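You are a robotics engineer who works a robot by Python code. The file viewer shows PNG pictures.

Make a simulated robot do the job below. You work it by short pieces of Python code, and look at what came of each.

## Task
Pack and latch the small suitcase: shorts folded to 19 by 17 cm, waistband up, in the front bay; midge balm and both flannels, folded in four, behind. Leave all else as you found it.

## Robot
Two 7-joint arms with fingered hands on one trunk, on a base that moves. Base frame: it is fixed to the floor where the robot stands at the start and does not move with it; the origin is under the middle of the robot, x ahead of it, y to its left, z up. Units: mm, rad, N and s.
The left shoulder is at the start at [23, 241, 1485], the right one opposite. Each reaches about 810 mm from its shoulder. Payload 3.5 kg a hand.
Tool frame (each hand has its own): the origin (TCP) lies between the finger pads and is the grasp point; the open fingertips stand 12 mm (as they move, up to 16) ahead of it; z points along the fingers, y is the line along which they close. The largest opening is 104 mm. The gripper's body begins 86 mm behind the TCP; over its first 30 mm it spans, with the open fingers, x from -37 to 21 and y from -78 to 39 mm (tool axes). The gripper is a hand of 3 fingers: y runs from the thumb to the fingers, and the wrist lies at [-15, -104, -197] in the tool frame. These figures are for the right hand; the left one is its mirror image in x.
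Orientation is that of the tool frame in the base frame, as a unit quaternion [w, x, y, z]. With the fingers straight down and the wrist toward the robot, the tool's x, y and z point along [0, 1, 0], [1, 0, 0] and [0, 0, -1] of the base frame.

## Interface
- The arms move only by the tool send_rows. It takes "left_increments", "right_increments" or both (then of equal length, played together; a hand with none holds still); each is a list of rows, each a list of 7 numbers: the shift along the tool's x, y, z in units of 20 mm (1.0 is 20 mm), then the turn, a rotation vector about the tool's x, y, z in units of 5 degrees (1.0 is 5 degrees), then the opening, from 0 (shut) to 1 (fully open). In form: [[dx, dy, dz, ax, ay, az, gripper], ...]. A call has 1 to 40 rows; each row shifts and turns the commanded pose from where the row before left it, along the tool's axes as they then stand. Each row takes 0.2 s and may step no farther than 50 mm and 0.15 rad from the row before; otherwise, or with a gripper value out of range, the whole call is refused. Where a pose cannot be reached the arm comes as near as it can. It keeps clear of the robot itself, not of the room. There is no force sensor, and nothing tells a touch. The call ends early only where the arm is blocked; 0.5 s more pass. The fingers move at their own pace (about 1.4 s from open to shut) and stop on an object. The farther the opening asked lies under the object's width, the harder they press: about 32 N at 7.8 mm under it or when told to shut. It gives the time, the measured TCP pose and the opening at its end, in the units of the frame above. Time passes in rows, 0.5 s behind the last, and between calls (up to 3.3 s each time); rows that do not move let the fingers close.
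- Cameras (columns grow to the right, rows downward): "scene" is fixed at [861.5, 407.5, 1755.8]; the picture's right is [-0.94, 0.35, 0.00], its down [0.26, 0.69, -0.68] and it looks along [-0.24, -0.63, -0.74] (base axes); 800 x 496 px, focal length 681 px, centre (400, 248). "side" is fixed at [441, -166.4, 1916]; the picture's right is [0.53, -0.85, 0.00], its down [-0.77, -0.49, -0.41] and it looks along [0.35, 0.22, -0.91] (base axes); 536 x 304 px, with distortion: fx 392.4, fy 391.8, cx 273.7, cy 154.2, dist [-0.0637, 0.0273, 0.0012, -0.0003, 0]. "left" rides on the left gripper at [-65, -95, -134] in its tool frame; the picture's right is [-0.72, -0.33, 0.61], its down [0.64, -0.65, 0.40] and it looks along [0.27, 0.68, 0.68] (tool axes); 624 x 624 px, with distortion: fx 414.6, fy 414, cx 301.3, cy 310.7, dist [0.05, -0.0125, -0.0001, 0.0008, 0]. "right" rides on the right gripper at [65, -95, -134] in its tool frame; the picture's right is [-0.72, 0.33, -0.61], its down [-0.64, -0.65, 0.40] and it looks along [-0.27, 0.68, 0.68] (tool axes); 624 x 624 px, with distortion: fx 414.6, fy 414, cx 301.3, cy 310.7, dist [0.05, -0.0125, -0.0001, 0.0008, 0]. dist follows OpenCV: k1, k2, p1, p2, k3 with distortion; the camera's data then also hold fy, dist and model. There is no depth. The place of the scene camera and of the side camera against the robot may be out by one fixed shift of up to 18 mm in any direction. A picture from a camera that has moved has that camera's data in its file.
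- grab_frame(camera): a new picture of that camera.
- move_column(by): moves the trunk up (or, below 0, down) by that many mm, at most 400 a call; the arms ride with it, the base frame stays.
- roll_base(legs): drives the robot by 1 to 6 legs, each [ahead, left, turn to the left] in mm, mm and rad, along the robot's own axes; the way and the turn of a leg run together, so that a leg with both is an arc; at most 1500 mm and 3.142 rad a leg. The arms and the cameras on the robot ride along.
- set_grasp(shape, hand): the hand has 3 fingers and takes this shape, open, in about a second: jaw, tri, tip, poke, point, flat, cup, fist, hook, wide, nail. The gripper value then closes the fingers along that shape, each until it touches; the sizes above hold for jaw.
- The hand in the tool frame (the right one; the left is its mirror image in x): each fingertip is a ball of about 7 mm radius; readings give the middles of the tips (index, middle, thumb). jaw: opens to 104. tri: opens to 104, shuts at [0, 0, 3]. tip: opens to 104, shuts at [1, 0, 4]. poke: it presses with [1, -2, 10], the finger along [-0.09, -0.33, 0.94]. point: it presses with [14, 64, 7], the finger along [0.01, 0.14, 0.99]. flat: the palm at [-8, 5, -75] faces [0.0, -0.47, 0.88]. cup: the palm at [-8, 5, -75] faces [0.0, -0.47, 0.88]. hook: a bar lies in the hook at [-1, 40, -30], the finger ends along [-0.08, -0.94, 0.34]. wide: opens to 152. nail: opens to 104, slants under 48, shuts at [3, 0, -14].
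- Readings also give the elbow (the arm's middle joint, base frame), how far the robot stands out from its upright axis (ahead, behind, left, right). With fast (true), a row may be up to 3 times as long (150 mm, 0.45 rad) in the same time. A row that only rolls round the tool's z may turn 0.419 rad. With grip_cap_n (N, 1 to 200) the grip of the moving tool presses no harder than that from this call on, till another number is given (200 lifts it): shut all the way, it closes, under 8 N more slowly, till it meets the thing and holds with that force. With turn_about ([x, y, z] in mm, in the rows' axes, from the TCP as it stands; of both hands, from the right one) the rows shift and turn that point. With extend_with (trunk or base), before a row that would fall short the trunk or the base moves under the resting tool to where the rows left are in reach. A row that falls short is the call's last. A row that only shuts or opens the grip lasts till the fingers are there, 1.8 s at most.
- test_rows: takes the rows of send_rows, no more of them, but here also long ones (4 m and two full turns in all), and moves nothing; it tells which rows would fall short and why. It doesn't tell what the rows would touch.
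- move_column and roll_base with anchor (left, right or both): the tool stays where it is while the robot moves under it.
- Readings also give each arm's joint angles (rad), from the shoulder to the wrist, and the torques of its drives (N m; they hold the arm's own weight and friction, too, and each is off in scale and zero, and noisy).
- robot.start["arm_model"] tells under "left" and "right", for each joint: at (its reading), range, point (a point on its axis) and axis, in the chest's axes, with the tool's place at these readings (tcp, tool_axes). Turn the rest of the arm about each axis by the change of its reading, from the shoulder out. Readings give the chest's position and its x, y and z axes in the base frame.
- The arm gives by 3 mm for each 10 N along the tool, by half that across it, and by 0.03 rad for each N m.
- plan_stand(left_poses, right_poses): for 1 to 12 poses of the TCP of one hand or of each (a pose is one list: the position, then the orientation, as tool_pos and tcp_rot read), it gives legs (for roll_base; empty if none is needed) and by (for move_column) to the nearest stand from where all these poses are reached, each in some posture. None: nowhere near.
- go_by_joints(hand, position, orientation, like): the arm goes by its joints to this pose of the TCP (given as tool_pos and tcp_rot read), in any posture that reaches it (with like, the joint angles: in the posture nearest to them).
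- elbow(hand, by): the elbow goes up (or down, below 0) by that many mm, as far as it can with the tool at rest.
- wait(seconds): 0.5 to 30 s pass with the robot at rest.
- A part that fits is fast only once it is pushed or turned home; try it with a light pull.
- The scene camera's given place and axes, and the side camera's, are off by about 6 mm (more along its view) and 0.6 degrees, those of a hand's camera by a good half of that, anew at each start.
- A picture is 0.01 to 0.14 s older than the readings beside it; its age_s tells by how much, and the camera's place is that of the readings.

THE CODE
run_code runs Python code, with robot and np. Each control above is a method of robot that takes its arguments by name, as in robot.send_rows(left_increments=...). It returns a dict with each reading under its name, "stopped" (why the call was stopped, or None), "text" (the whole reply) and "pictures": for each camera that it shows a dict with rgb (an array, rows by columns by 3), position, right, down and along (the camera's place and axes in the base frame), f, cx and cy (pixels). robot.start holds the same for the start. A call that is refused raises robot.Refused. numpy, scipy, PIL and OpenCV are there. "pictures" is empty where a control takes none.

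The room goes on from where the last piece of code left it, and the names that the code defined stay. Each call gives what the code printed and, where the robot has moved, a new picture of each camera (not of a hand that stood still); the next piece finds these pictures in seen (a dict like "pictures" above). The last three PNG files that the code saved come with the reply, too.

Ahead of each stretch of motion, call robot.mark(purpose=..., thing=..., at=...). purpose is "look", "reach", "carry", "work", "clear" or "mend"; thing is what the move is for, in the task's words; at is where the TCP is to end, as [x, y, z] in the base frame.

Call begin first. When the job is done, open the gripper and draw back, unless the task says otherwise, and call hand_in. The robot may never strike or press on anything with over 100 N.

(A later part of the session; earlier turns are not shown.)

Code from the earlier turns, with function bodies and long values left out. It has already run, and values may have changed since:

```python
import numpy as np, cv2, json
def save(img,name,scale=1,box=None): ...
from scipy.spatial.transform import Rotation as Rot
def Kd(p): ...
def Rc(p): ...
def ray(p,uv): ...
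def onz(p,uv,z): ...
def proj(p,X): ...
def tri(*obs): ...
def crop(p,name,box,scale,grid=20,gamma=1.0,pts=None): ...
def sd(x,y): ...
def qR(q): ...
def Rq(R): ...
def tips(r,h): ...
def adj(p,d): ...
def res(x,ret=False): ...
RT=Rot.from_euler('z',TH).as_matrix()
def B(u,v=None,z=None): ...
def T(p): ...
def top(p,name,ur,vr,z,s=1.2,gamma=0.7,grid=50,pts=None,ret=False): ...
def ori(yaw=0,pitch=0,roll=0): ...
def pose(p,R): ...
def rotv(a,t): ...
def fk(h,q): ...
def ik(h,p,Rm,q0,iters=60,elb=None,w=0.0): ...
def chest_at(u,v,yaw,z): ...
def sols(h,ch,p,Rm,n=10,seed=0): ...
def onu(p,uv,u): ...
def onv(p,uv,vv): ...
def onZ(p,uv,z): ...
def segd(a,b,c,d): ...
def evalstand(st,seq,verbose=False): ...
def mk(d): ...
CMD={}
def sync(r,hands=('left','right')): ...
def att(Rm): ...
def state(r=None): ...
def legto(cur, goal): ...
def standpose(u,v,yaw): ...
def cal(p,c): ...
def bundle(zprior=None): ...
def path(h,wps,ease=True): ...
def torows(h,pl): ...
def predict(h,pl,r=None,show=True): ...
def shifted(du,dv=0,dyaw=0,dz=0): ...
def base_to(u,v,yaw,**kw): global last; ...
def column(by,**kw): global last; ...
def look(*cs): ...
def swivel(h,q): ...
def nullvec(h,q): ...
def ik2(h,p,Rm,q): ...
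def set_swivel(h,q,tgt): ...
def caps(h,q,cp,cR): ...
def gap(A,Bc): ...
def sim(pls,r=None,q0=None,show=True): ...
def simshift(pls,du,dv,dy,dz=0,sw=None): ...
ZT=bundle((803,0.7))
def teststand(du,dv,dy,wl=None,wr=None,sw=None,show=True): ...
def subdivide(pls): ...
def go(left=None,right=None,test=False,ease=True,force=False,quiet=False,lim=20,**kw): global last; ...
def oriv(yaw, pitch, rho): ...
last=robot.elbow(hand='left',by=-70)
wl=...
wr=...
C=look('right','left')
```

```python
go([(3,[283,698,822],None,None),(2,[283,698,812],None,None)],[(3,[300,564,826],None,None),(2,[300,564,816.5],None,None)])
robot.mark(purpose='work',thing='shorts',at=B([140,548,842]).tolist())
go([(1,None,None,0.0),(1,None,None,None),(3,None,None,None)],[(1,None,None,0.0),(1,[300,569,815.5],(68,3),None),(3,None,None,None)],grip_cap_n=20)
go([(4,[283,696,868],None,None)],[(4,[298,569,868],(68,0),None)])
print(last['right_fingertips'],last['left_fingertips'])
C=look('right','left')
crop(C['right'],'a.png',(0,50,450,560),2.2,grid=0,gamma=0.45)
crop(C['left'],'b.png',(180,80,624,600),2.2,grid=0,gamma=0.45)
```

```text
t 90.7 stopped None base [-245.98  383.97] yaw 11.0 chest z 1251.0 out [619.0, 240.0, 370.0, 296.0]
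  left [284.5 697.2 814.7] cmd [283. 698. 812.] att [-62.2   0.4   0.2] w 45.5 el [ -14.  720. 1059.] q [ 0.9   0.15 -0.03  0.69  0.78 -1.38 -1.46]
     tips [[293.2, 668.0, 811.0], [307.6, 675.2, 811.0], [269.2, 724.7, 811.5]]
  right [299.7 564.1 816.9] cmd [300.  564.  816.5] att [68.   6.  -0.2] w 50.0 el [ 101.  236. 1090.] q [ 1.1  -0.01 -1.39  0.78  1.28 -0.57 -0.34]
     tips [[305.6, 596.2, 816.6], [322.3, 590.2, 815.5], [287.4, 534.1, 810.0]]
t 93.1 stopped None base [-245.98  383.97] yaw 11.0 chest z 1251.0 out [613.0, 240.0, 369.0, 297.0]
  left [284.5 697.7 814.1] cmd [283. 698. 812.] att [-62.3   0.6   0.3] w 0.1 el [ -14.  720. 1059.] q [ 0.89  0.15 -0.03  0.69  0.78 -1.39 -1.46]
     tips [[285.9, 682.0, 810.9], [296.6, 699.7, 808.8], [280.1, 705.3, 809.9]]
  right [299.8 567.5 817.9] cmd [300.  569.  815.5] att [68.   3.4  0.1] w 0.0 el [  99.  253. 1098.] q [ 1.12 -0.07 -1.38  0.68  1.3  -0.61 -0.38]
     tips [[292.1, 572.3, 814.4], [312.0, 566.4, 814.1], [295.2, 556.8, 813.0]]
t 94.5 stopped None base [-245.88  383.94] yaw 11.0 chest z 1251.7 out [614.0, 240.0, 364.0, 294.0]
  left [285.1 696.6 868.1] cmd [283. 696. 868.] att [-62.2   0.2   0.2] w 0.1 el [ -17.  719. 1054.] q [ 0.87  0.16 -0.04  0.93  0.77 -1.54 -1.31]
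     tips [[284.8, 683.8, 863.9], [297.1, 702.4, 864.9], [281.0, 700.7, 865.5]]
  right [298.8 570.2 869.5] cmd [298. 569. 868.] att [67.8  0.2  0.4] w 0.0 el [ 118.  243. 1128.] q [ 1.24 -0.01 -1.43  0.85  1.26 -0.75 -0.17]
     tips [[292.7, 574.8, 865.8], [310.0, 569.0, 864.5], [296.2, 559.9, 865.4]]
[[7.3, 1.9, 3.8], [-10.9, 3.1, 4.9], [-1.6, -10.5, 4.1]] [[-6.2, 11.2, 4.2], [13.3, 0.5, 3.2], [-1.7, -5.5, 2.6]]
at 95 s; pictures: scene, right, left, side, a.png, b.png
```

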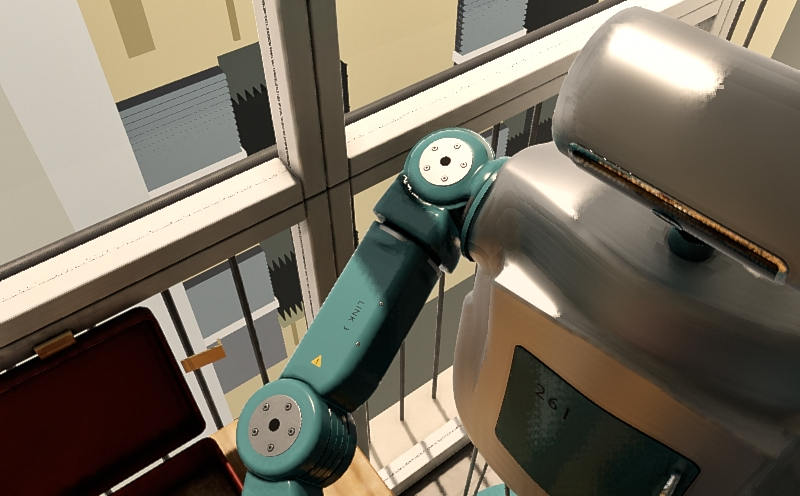

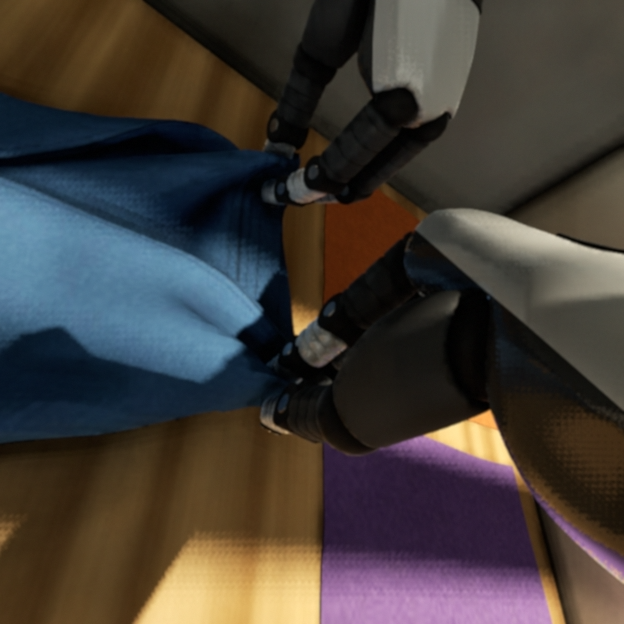

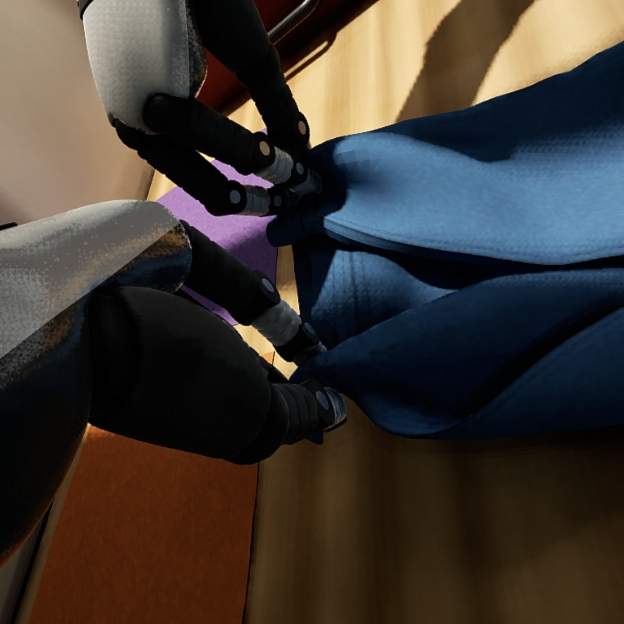

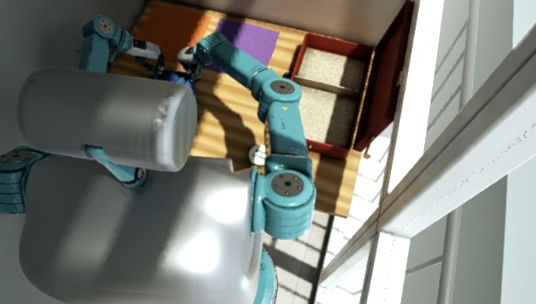

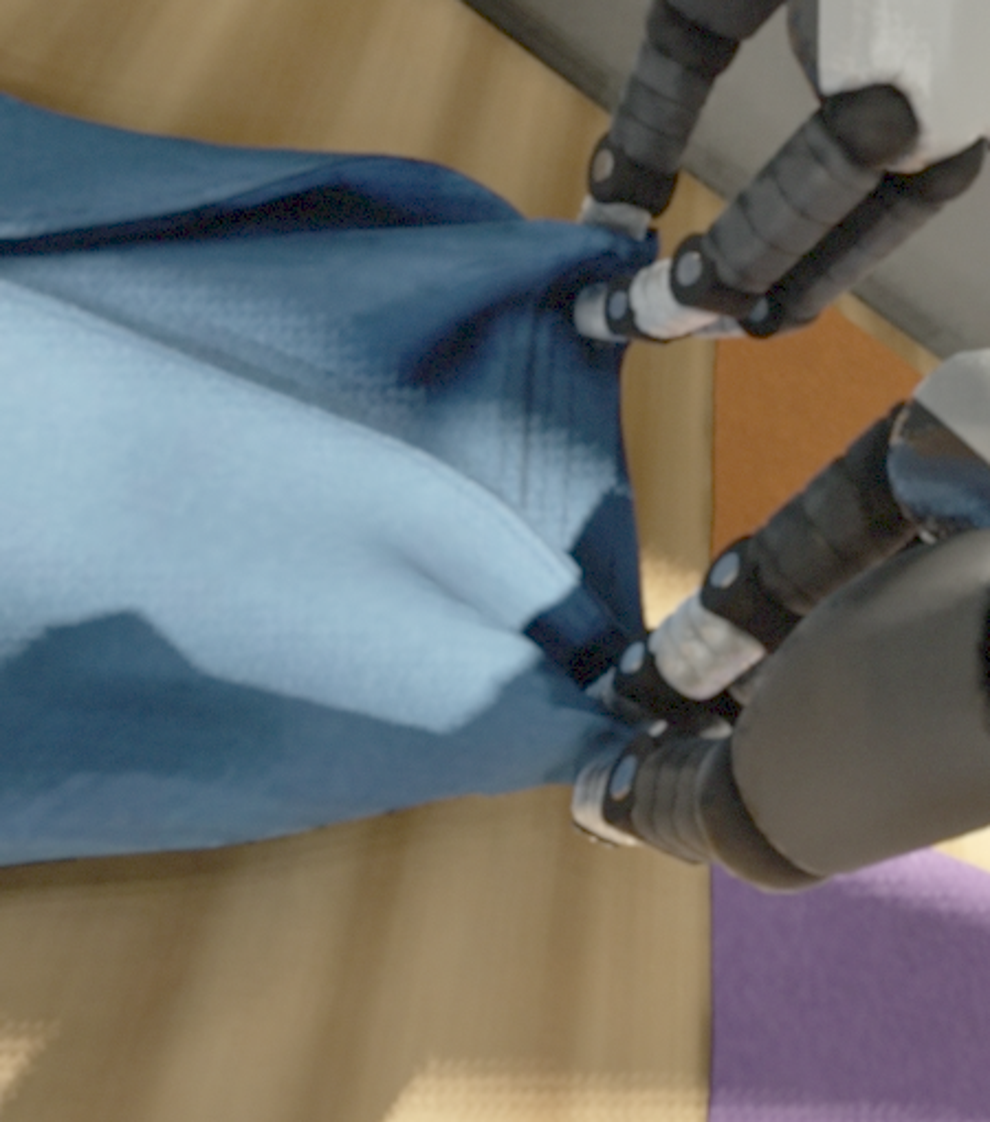

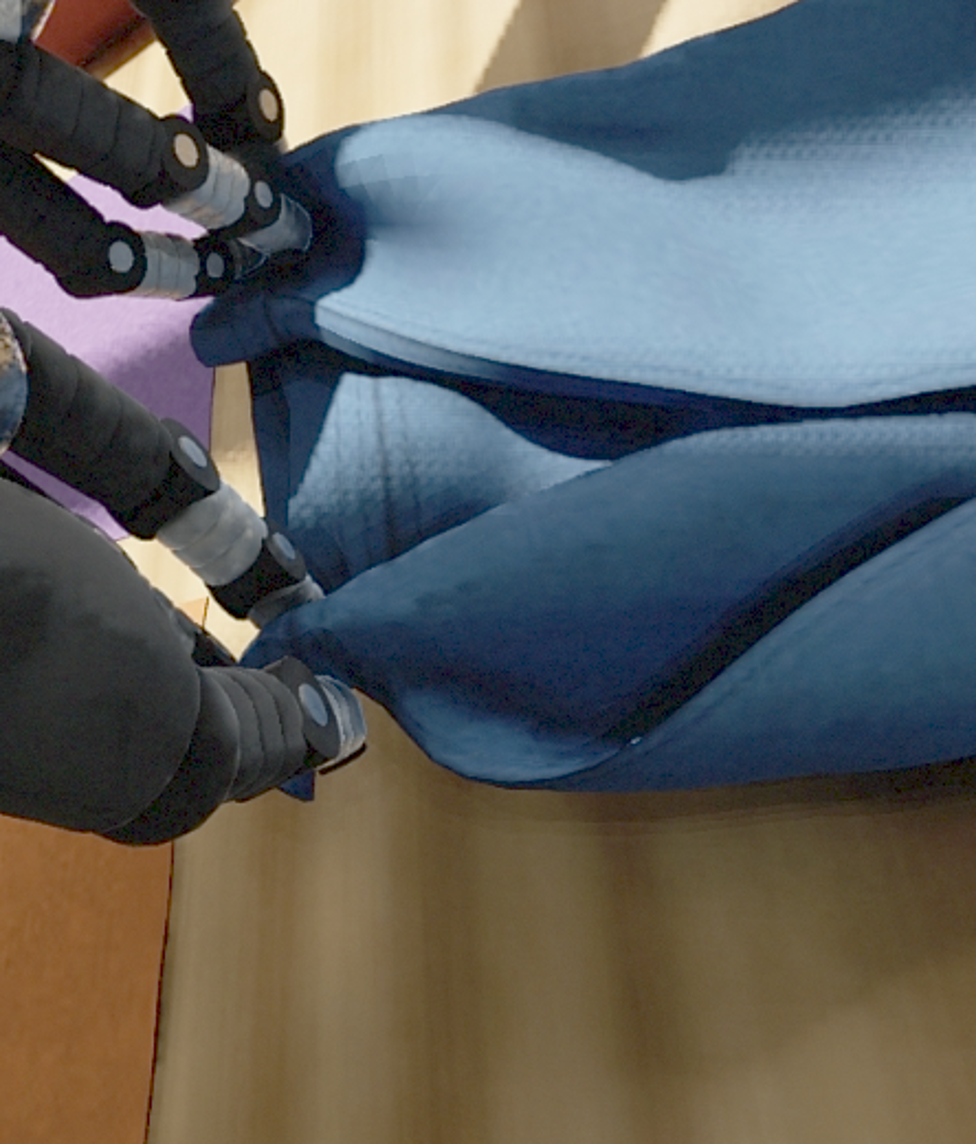

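```python
go([(3,[268,694,915],oriv(-62,0,4),None),(3,[228,691,925],oriv(-62,0,12),None),(3,[175,688,895],oriv(-62,0,22),None)],
   [(3,[283,565,915],oriv(68,0,4),None),(3,[238,561,925],oriv(68,0,12),None),(3,[180,557,895],oriv(68,0,22),None)])
print(last['right_fingertips'],last['left_fingertips'])
C=look('right','left')
top(C['right'],'c.png',(-10,330),(490,760),ZT+10,s=2.8,gamma=0.45,grid=20)
top(C['left'],'a.png',(-10,330),(490,760),ZT+10,s=2.8,gamma=0.45,grid=20)
```

```text
t 96.9 stopped None base [-245.88  383.94] yaw 11.0 chest z 1251.4 out [496.0, 240.0, 393.0, 321.0]
  left [173.6 687.1 894.3] cmd [175. 688. 895.] att [-63.5  10.2  19.6] w 0.1 el [-190.  732.  970.] q [ 0.22  0.31  0.08  1.88  1.   -1.42 -1.26]
     tips [[175.0, 674.3, 890.3], [185.9, 693.0, 895.8], [170.8, 691.1, 890.4]]
  right [180.5 556.8 895.7] cmd [180. 557. 895.] att [ 69.4   8.4 -20.3] w 0.0 el [ 115.  176. 1094.] q [ 1.14  0.19 -1.62  1.75  0.27 -1.07  0.69]
     tips [[176.3, 561.3, 890.0], [191.6, 556.6, 894.8], [179.7, 546.5, 890.9]]
[[7.3, 1.9, 3.8], [-9.3, 3.6, 5.0], [-1.6, -10.5, 4.1]] [[-6.2, 11.2, 4.2], [13.3, 0.5, 3.2], [-1.7, -5.5, 2.6]]
at 97 s; pictures: scene, right, left, side, c.png, a.png
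```

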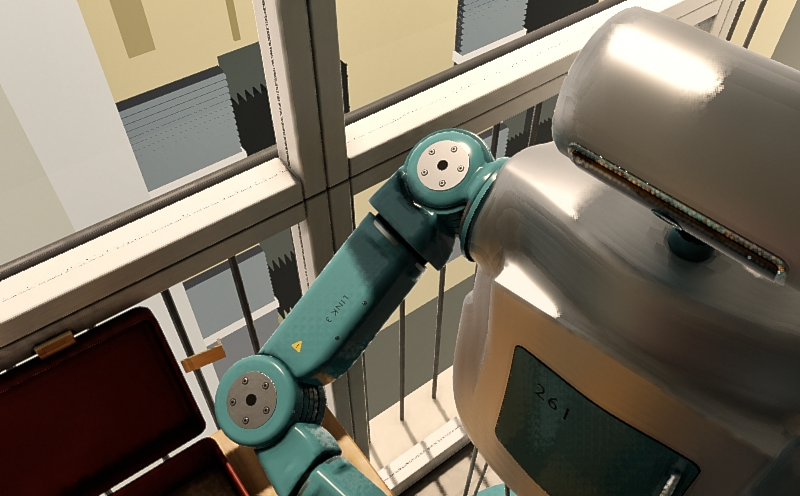

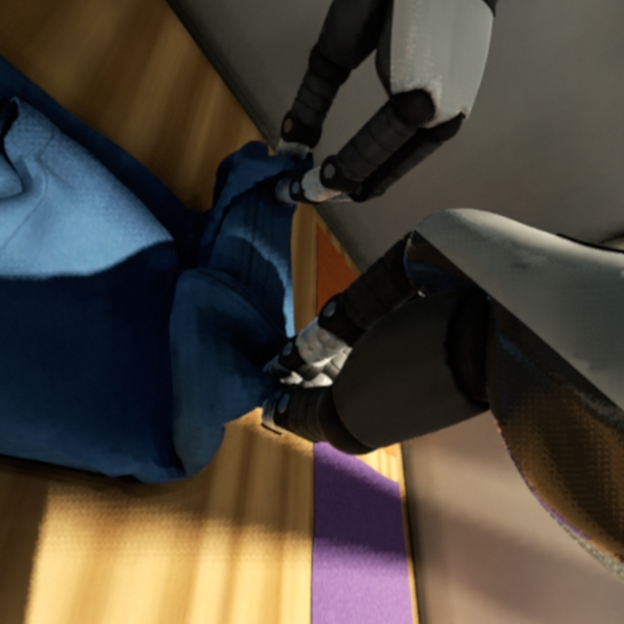

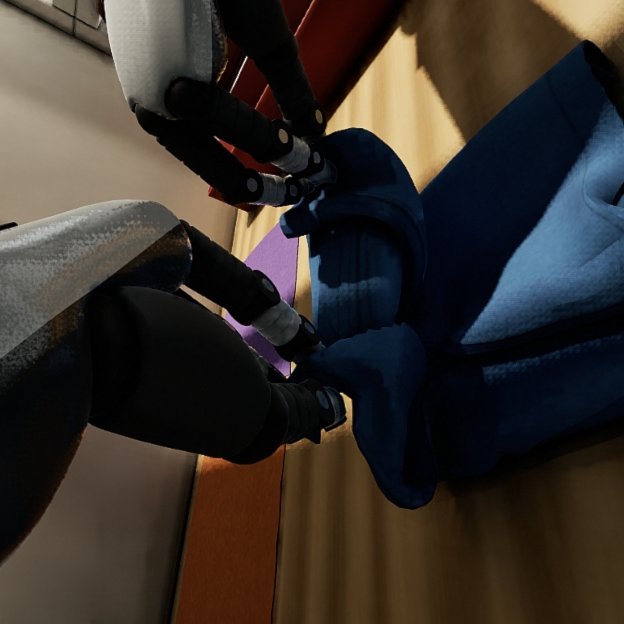

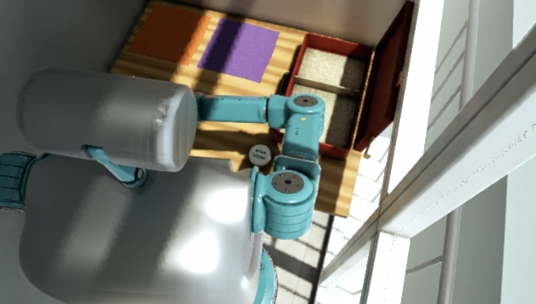

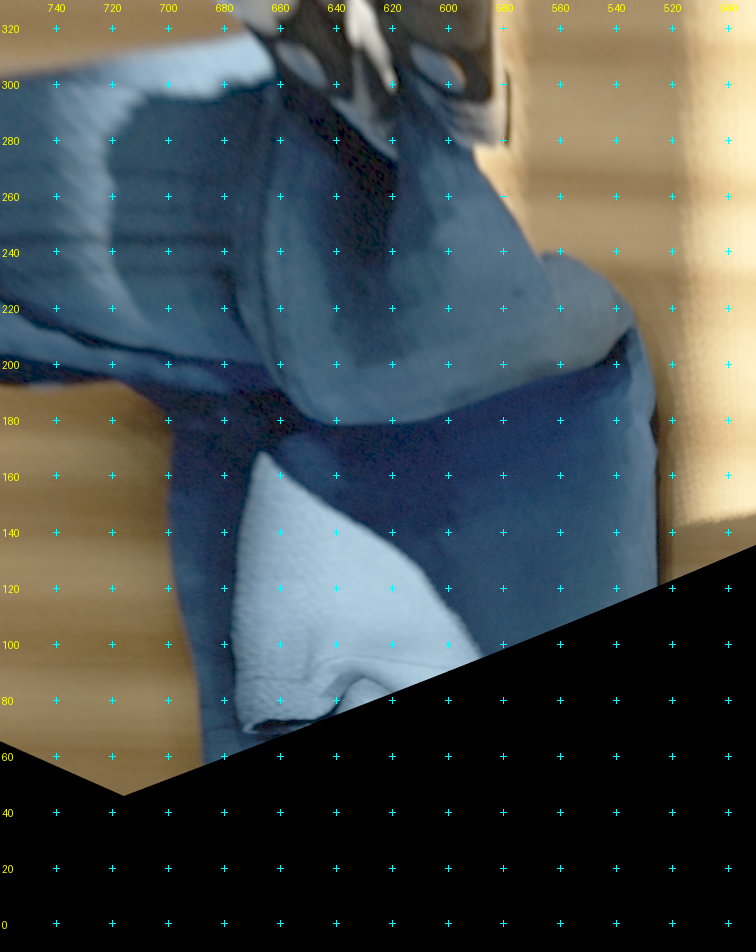

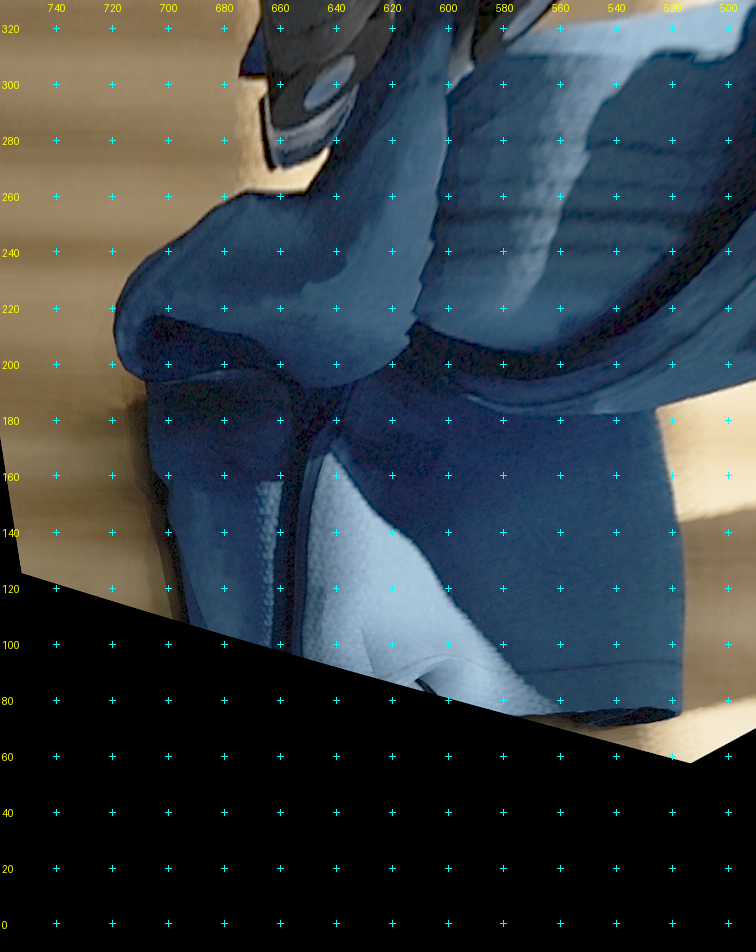

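```python
wl=[(3,[140,684,885],oriv(-62,0,40),None),(3,[115,681,866],oriv(-62,0,58),None),(2,[90,678,872],oriv(-62,0,58),None)]
wr=[(3,[155,554,885],oriv(68,0,40),None),(3,[135,551,866],oriv(68,0,58),None),(2,[110,549,872],oriv(68,0,58),None)]
for a in [(0,0,0),(-70,0,0),(-110,0,-3)]:
    teststand(*a,wl,wr)
```

```text
0 0 0 0
 sim {'wall': 59.0, 'win': 129.0, 'back': 425.0, 'gap': 44.0, 'mg': 0.45, 'low': 853.0}
    left end el [-347.  655.  969.] wr [-96. 777. 947.] [-0.35  0.12  0.32  1.99  1.58 -1.02 -2.3 ] swivel 20.0
    right end el [  58.  209. 1030.] wr [-71. 446. 955.] [ 0.89  0.05 -1.98  1.74 -0.63 -1.48  0.81] swivel 71.0
   TEST: every row is in reach
-70 0 0 0
 sim {'wall': 59.0, 'win': 129.0, 'back': 425.0, 'gap': 44.0, 'mg': 0.53, 'low': 853.0}
    left end el [-356.  673.  954.] wr [-96. 777. 947.] [-0.14  0.15  0.22  1.84  1.49 -0.96 -2.21] swivel 14.0
    right end el [  -1.  188. 1037.] wr [-71. 446. 955.] [ 0.91  0.13 -1.83  1.65 -0.62 -1.26  0.79] swivel 73.0
   TEST: every row is in reach
-110 0 -3 0
 sim {'wall': 59.0, 'win': 124.0, 'back': 425.0, 'gap': 44.0, 'mg': 0.49, 'low': 853.0}
    left end el [-358.  679.  952.] wr [-96. 777. 946.] [-0.06  0.15  0.24  1.77  1.46 -0.95 -2.2 ] swivel 13.0
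    right end el [ -50.  180. 1039.] wr [-71. 446. 955.] [ 0.91  0.1  -1.75  1.52 -0.61 -1.08  0.77] swivel 72.0
   TEST: every row is in reach
at 97 s; pictures: scene, side
```

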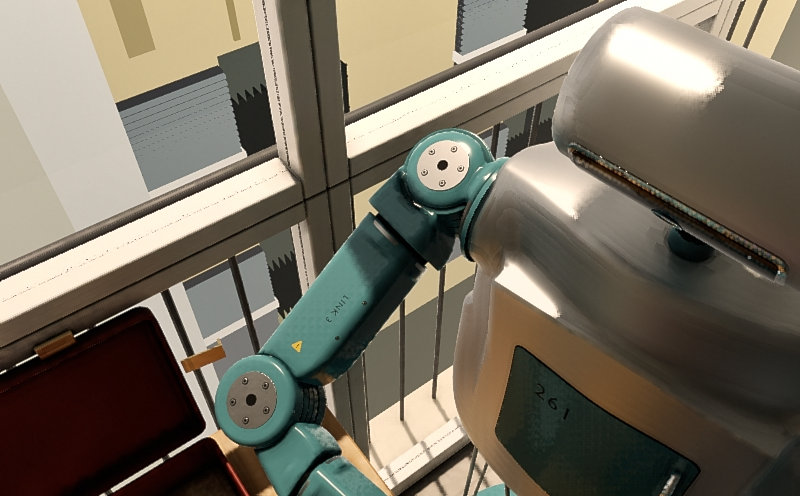

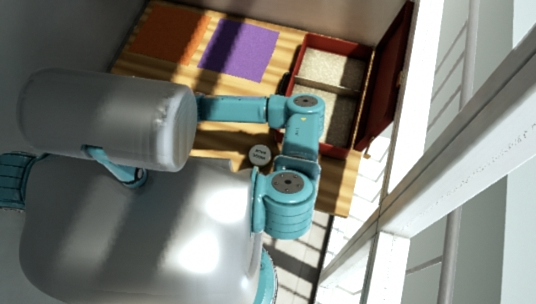

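```python
go(wl[:2],wr[:2])
print(last['right_fingertips'],last['left_fingertips'])
C=look('right','left')
crop(C['right'],'a.png',(0,50,450,560),2.2,grid=0,gamma=0.45)
crop(C['left'],'b.png',(180,80,624,600),2.2,grid=0,gamma=0.45)
```

```text
t 98.4 stopped None base [-245.88  383.94] yaw 11.0 chest z 1251.5 out [430.0, 240.0, 413.0, 305.0]
  left [114.6 679.  867.4] cmd [115. 681. 866.] att [-73.8  23.4  54.4] w 0.1 el [-334.  683.  969.] q [-0.29  0.22  0.23  1.93  1.61 -0.9  -2.27]
     tips [[118.0, 665.2, 865.7], [124.4, 686.4, 874.5], [115.8, 682.9, 863.2]]
  right [135.5 551.6 867.6] cmd [135. 551. 866.] att [ 78.1  18.5 -55.7] w 0.0 el [  66.  202. 1039.] q [ 0.93  0.06 -1.96  1.69 -0.6  -1.41  0.85]
     tips [[136.0, 555.5, 861.5], [145.1, 551.5, 873.4], [137.8, 541.3, 863.3]]
[[6.0, 1.8, 3.7], [-9.3, 3.6, 5.0], [-1.6, -10.5, 4.1]] [[-6.2, 12.4, 3.7], [13.4, -1.2, 4.5], [-0.7, -4.7, 3.3]]
at 98 s; pictures: scene, right, left, side, a.png, b.png
```

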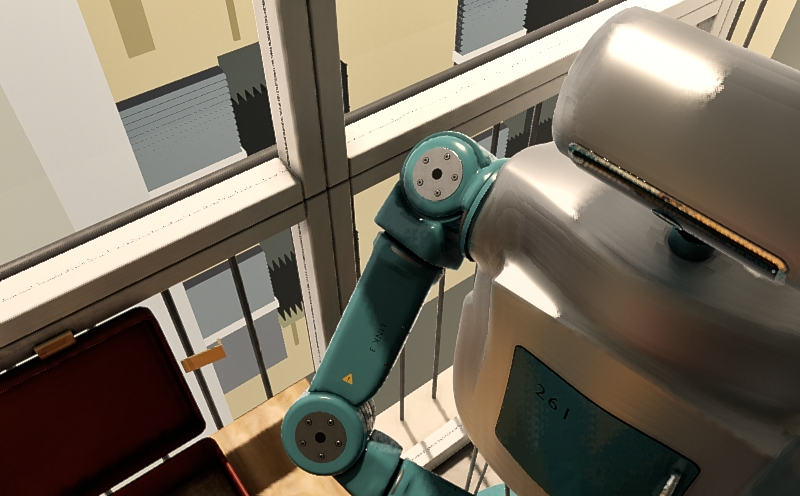

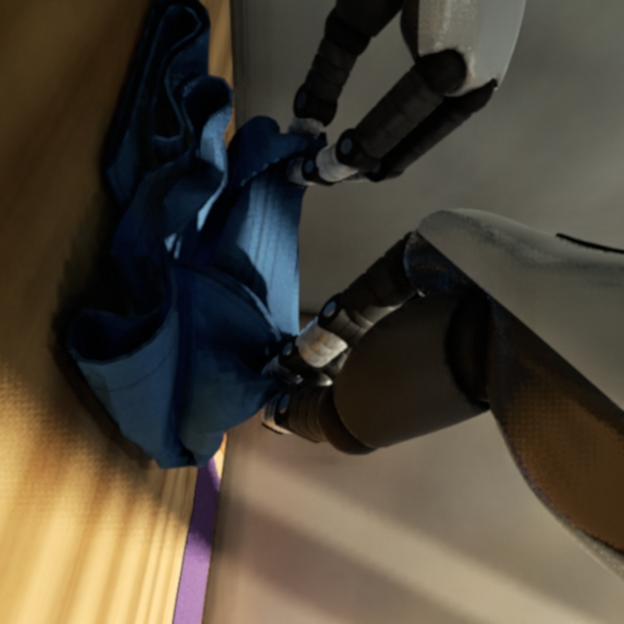

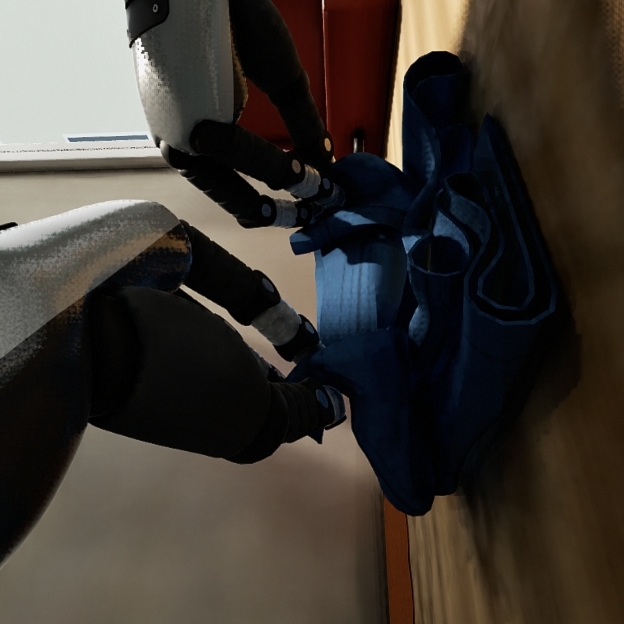

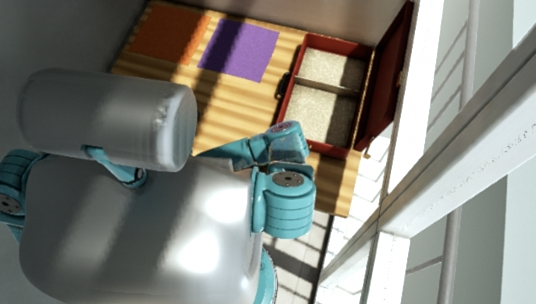

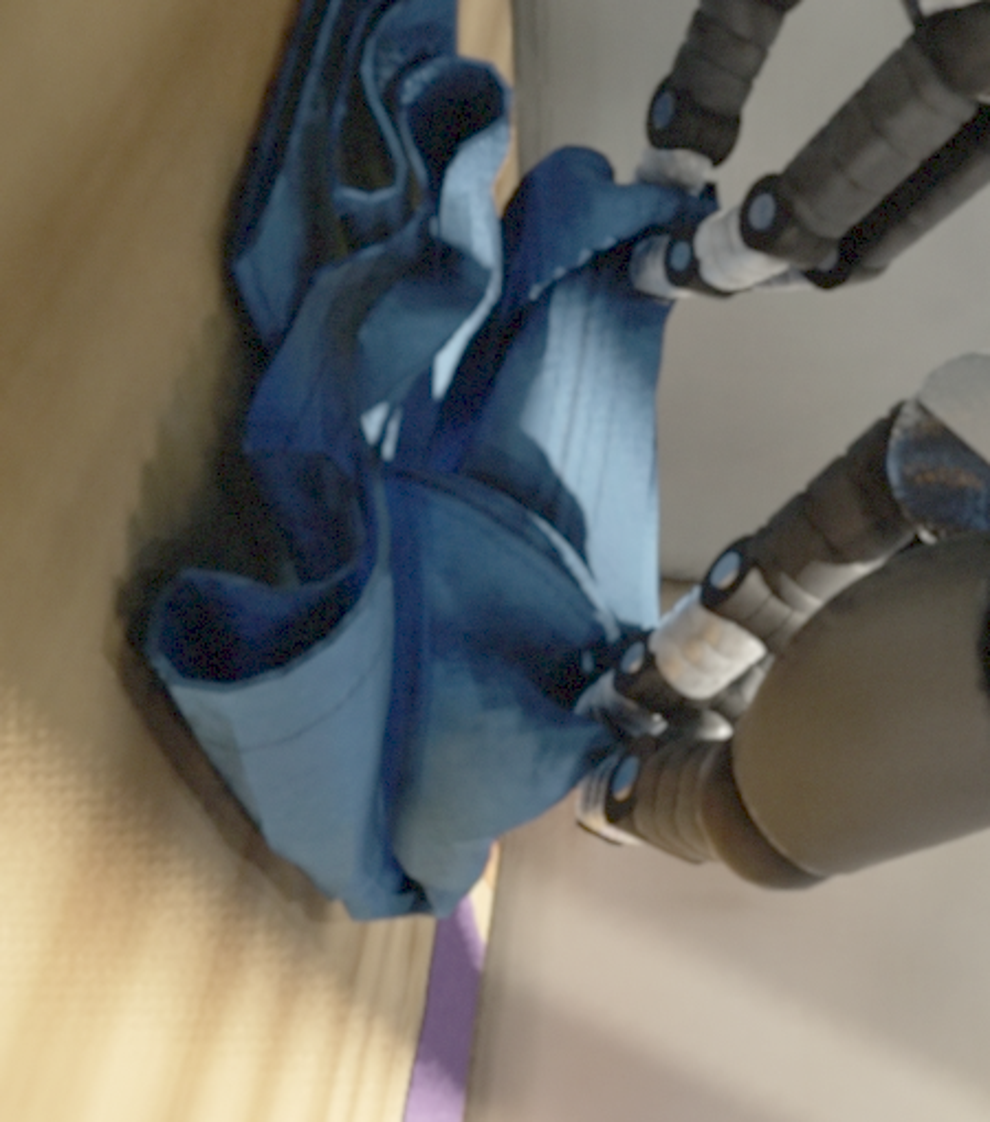

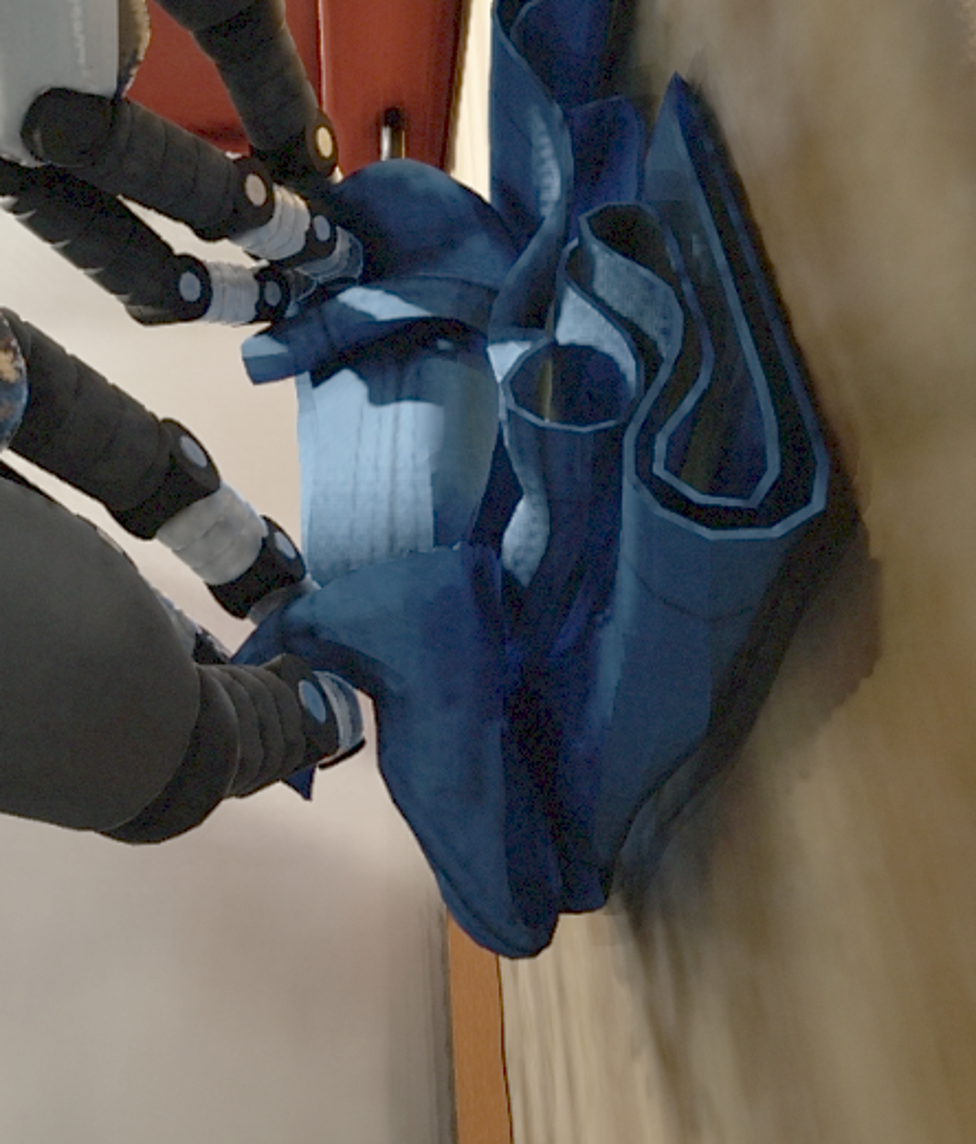

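```python
import inspect
print(state())
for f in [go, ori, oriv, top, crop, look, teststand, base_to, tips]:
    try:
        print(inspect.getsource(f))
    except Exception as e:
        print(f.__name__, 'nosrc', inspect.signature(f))
L,R,S,SC = look('left','right','side','scene')
from PIL import Image
Image.fromarray(L['rgb']).save('a.png'); Image.fromarray(R['rgb']).save('b.png'); Image.fromarray(S['rgb']).resize((1072,608)).save('c.png')
```

```text
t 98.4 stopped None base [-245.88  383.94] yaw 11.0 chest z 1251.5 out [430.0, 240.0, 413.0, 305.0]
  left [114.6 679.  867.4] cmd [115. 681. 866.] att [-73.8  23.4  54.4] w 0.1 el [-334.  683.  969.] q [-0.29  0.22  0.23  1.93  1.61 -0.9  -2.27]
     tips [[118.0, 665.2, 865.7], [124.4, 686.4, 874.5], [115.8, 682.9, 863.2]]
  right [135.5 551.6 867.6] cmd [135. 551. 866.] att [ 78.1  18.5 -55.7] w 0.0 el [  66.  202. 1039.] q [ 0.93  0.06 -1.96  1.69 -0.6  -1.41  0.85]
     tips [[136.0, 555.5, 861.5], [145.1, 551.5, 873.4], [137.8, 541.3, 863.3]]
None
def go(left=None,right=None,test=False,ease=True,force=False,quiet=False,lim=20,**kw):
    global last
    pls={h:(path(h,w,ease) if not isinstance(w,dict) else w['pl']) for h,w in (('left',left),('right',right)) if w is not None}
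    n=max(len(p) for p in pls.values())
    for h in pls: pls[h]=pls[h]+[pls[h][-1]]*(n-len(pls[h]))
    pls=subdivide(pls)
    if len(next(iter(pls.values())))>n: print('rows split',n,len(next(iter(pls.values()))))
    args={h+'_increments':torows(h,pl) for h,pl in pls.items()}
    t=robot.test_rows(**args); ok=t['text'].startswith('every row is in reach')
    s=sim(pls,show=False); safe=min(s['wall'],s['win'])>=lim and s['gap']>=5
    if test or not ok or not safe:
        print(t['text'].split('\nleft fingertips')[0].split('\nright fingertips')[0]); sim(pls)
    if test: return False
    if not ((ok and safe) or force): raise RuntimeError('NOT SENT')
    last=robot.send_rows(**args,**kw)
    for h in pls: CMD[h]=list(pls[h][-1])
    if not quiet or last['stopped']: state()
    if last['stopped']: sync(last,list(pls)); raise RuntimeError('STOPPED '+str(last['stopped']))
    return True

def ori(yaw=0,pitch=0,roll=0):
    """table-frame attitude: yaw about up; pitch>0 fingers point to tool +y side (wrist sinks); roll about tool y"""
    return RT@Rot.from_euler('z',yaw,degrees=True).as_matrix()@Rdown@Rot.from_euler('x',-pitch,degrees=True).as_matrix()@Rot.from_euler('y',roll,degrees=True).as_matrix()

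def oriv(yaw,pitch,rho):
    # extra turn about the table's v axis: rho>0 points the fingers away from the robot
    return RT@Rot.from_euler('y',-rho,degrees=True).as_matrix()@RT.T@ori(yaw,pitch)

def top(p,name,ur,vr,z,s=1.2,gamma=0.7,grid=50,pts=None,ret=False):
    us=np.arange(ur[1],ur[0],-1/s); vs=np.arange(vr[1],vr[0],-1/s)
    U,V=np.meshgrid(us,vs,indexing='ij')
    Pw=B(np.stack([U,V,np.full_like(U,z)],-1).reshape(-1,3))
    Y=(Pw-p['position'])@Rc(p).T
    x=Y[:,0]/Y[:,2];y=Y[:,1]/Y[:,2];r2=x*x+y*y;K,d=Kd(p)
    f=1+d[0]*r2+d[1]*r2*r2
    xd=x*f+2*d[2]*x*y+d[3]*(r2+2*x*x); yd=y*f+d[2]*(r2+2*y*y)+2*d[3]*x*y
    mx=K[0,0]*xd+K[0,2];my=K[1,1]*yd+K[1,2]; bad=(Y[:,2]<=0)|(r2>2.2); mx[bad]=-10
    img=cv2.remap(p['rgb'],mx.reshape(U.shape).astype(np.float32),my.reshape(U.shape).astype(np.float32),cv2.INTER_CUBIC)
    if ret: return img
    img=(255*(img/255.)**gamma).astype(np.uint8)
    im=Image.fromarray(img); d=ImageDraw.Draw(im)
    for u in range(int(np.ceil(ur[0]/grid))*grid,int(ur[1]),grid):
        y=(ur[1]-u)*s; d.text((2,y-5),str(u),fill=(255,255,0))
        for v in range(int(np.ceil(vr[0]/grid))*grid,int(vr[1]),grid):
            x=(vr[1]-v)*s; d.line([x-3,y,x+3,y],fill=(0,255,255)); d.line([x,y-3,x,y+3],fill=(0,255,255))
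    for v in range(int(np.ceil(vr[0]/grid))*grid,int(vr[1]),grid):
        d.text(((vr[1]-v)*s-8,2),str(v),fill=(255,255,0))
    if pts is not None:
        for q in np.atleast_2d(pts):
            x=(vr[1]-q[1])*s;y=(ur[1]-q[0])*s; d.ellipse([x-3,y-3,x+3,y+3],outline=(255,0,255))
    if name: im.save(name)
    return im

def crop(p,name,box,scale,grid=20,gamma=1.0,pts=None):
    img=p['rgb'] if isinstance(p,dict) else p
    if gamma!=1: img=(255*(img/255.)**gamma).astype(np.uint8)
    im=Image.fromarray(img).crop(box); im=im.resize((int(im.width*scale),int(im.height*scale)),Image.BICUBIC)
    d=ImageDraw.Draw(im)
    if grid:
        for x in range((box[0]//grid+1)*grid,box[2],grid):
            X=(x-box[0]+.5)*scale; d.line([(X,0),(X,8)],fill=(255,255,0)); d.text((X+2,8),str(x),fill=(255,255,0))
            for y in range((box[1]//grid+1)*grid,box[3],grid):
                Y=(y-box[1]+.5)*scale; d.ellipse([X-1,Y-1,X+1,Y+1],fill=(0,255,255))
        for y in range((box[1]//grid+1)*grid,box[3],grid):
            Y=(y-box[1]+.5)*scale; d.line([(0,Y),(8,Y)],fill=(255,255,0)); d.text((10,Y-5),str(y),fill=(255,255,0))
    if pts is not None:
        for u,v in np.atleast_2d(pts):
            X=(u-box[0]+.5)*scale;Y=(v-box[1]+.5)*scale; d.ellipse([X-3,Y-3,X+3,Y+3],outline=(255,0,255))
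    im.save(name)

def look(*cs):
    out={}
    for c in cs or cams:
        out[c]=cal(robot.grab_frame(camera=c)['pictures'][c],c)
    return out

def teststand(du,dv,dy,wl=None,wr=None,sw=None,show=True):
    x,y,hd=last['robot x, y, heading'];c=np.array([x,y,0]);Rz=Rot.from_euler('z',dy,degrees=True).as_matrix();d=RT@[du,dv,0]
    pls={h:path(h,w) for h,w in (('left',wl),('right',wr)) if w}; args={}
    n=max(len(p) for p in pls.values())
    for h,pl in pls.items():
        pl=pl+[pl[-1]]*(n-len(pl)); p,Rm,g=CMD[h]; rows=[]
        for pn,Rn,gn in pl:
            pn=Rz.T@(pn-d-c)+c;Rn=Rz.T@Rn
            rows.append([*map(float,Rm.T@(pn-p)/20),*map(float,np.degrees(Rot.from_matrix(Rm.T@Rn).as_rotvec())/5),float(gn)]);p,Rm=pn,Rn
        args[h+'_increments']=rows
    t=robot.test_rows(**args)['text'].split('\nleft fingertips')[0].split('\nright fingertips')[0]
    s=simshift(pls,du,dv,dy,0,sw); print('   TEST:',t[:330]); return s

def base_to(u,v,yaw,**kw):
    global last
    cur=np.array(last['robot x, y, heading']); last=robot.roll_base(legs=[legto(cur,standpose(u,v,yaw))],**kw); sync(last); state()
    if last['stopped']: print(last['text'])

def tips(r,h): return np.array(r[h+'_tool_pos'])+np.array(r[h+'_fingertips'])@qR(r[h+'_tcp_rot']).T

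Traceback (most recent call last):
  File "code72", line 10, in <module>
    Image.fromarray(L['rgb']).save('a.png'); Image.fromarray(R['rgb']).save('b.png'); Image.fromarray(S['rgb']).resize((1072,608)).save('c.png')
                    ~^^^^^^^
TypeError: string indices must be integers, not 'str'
at 98 s; pictures: none, as the robot has not moved
```

```python
P=look('left','right','side','scene')
crop(P['left'],'a.png',(0,0,624,624),1.4,grid=50,gamma=0.7); crop(P['right'],'b.png',(0,0,624,624),1.4,grid=50,gamma=0.7); crop(P['side'],'c.png',(0,0,536,304),2,grid=50,gamma=0.8)
```

```text
at 98 s; pictures: a.png, b.png, c.png
```

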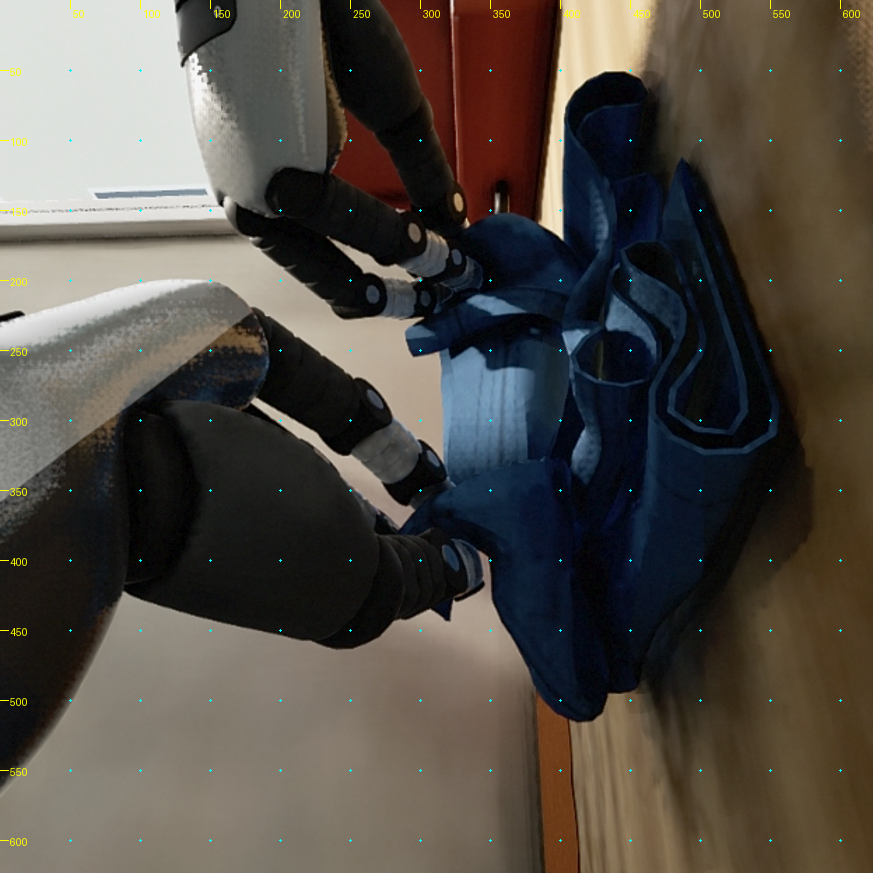

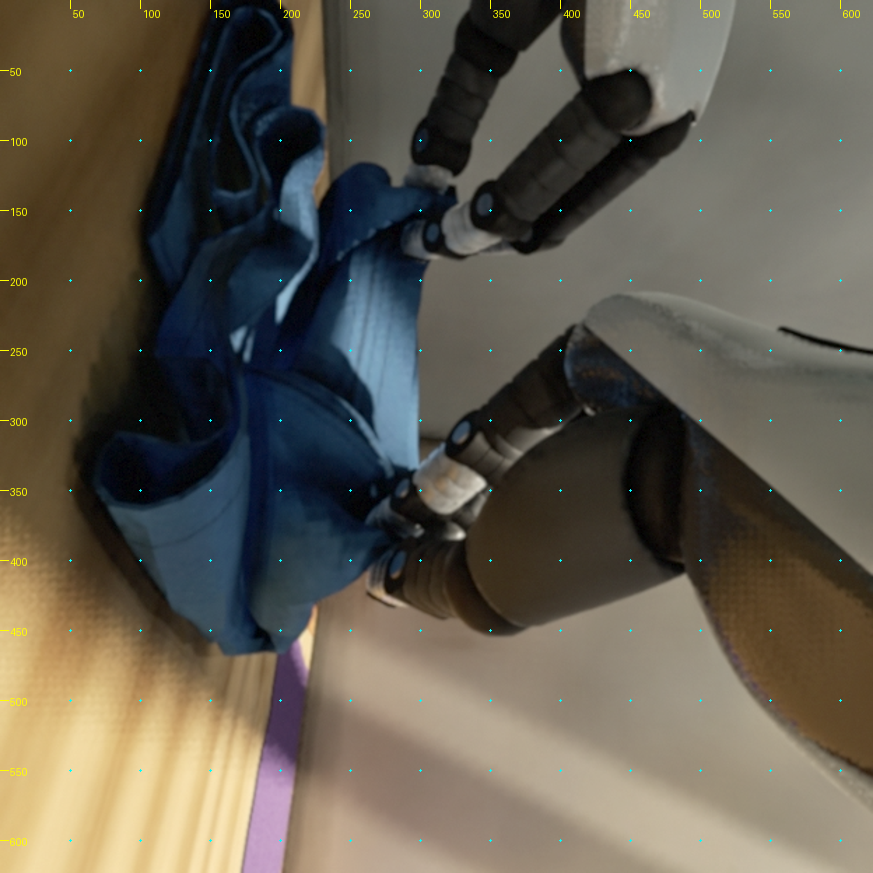

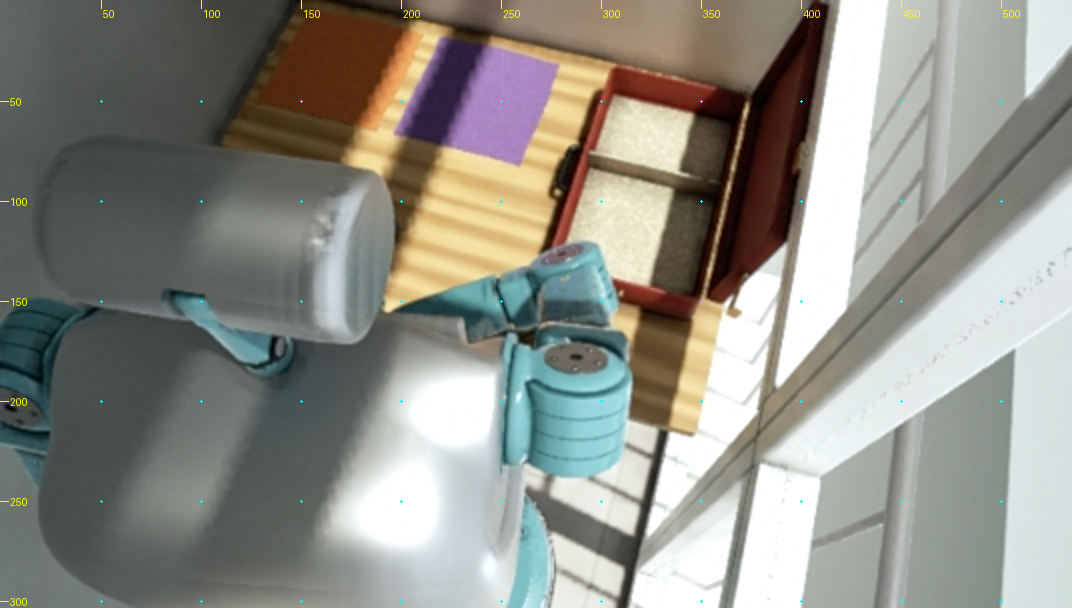

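```python
def upright(p,name,target,f=700,size=(900,600),gamma=0.65,pts=None,grid=50):
    """virtual camera at the same place, looking at target (table frame), horizon level; returns pic dict"""
    o=np.array(p['position'],float); a=B(target)-o; a/=np.linalg.norm(a)
    r=np.cross(a,[0,0,1.]); r/=np.linalg.norm(r); dn=np.cross(a,r)
    W,H=size; X,Y=np.meshgrid((np.arange(W)-W/2)/f,(np.arange(H)-H/2)/f)
    D=X[...,None]*r+Y[...,None]*dn+a
    Yc=D.reshape(-1,3)@Rc(p).T
    x=Yc[:,0]/Yc[:,2];y=Yc[:,1]/Yc[:,2];r2=x*x+y*y;K,d=Kd(p)
    ff=1+d[0]*r2+d[1]*r2*r2
    xd=x*ff+2*d[2]*x*y+d[3]*(r2+2*x*x); yd=y*ff+d[2]*(r2+2*y*y)+2*d[3]*x*y
    mx=K[0,0]*xd+K[0,2];my=K[1,1]*yd+K[1,2]; bad=(Yc[:,2]<=0)|(r2>2.2); mx[bad]=-10
    img=cv2.remap(p['rgb'],mx.reshape(H,W).astype(np.float32),my.reshape(H,W).astype(np.float32),cv2.INTER_CUBIC)
    q=dict(rgb=img,position=o,right=r,down=dn,along=a,f=f,fy=f,cx=W/2,cy=H/2,dist=[0,0,0,0,0])
    if name: crop(q,name,(0,0,W,H),1,grid=grid,gamma=gamma,pts=None if pts is None else proj(q,B(np.array(pts,float))))
    return q
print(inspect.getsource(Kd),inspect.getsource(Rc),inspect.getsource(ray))
UL=upright(P['left'],'a.png',[130,620,840],f=750); UR=upright(P['right'],'b.png',[130,620,840],f=750)
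print(T(P['left']['position']),T(P['right']['position']))
```

```text
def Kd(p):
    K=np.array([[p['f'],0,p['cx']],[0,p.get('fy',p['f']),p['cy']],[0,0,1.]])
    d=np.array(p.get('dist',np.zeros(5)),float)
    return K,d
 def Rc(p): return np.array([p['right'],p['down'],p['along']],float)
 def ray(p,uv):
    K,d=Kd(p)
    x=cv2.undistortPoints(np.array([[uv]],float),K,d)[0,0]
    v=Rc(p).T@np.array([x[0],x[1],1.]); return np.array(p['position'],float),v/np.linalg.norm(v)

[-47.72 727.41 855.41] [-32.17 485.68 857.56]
at 98 s; pictures: a.png, b.png
```

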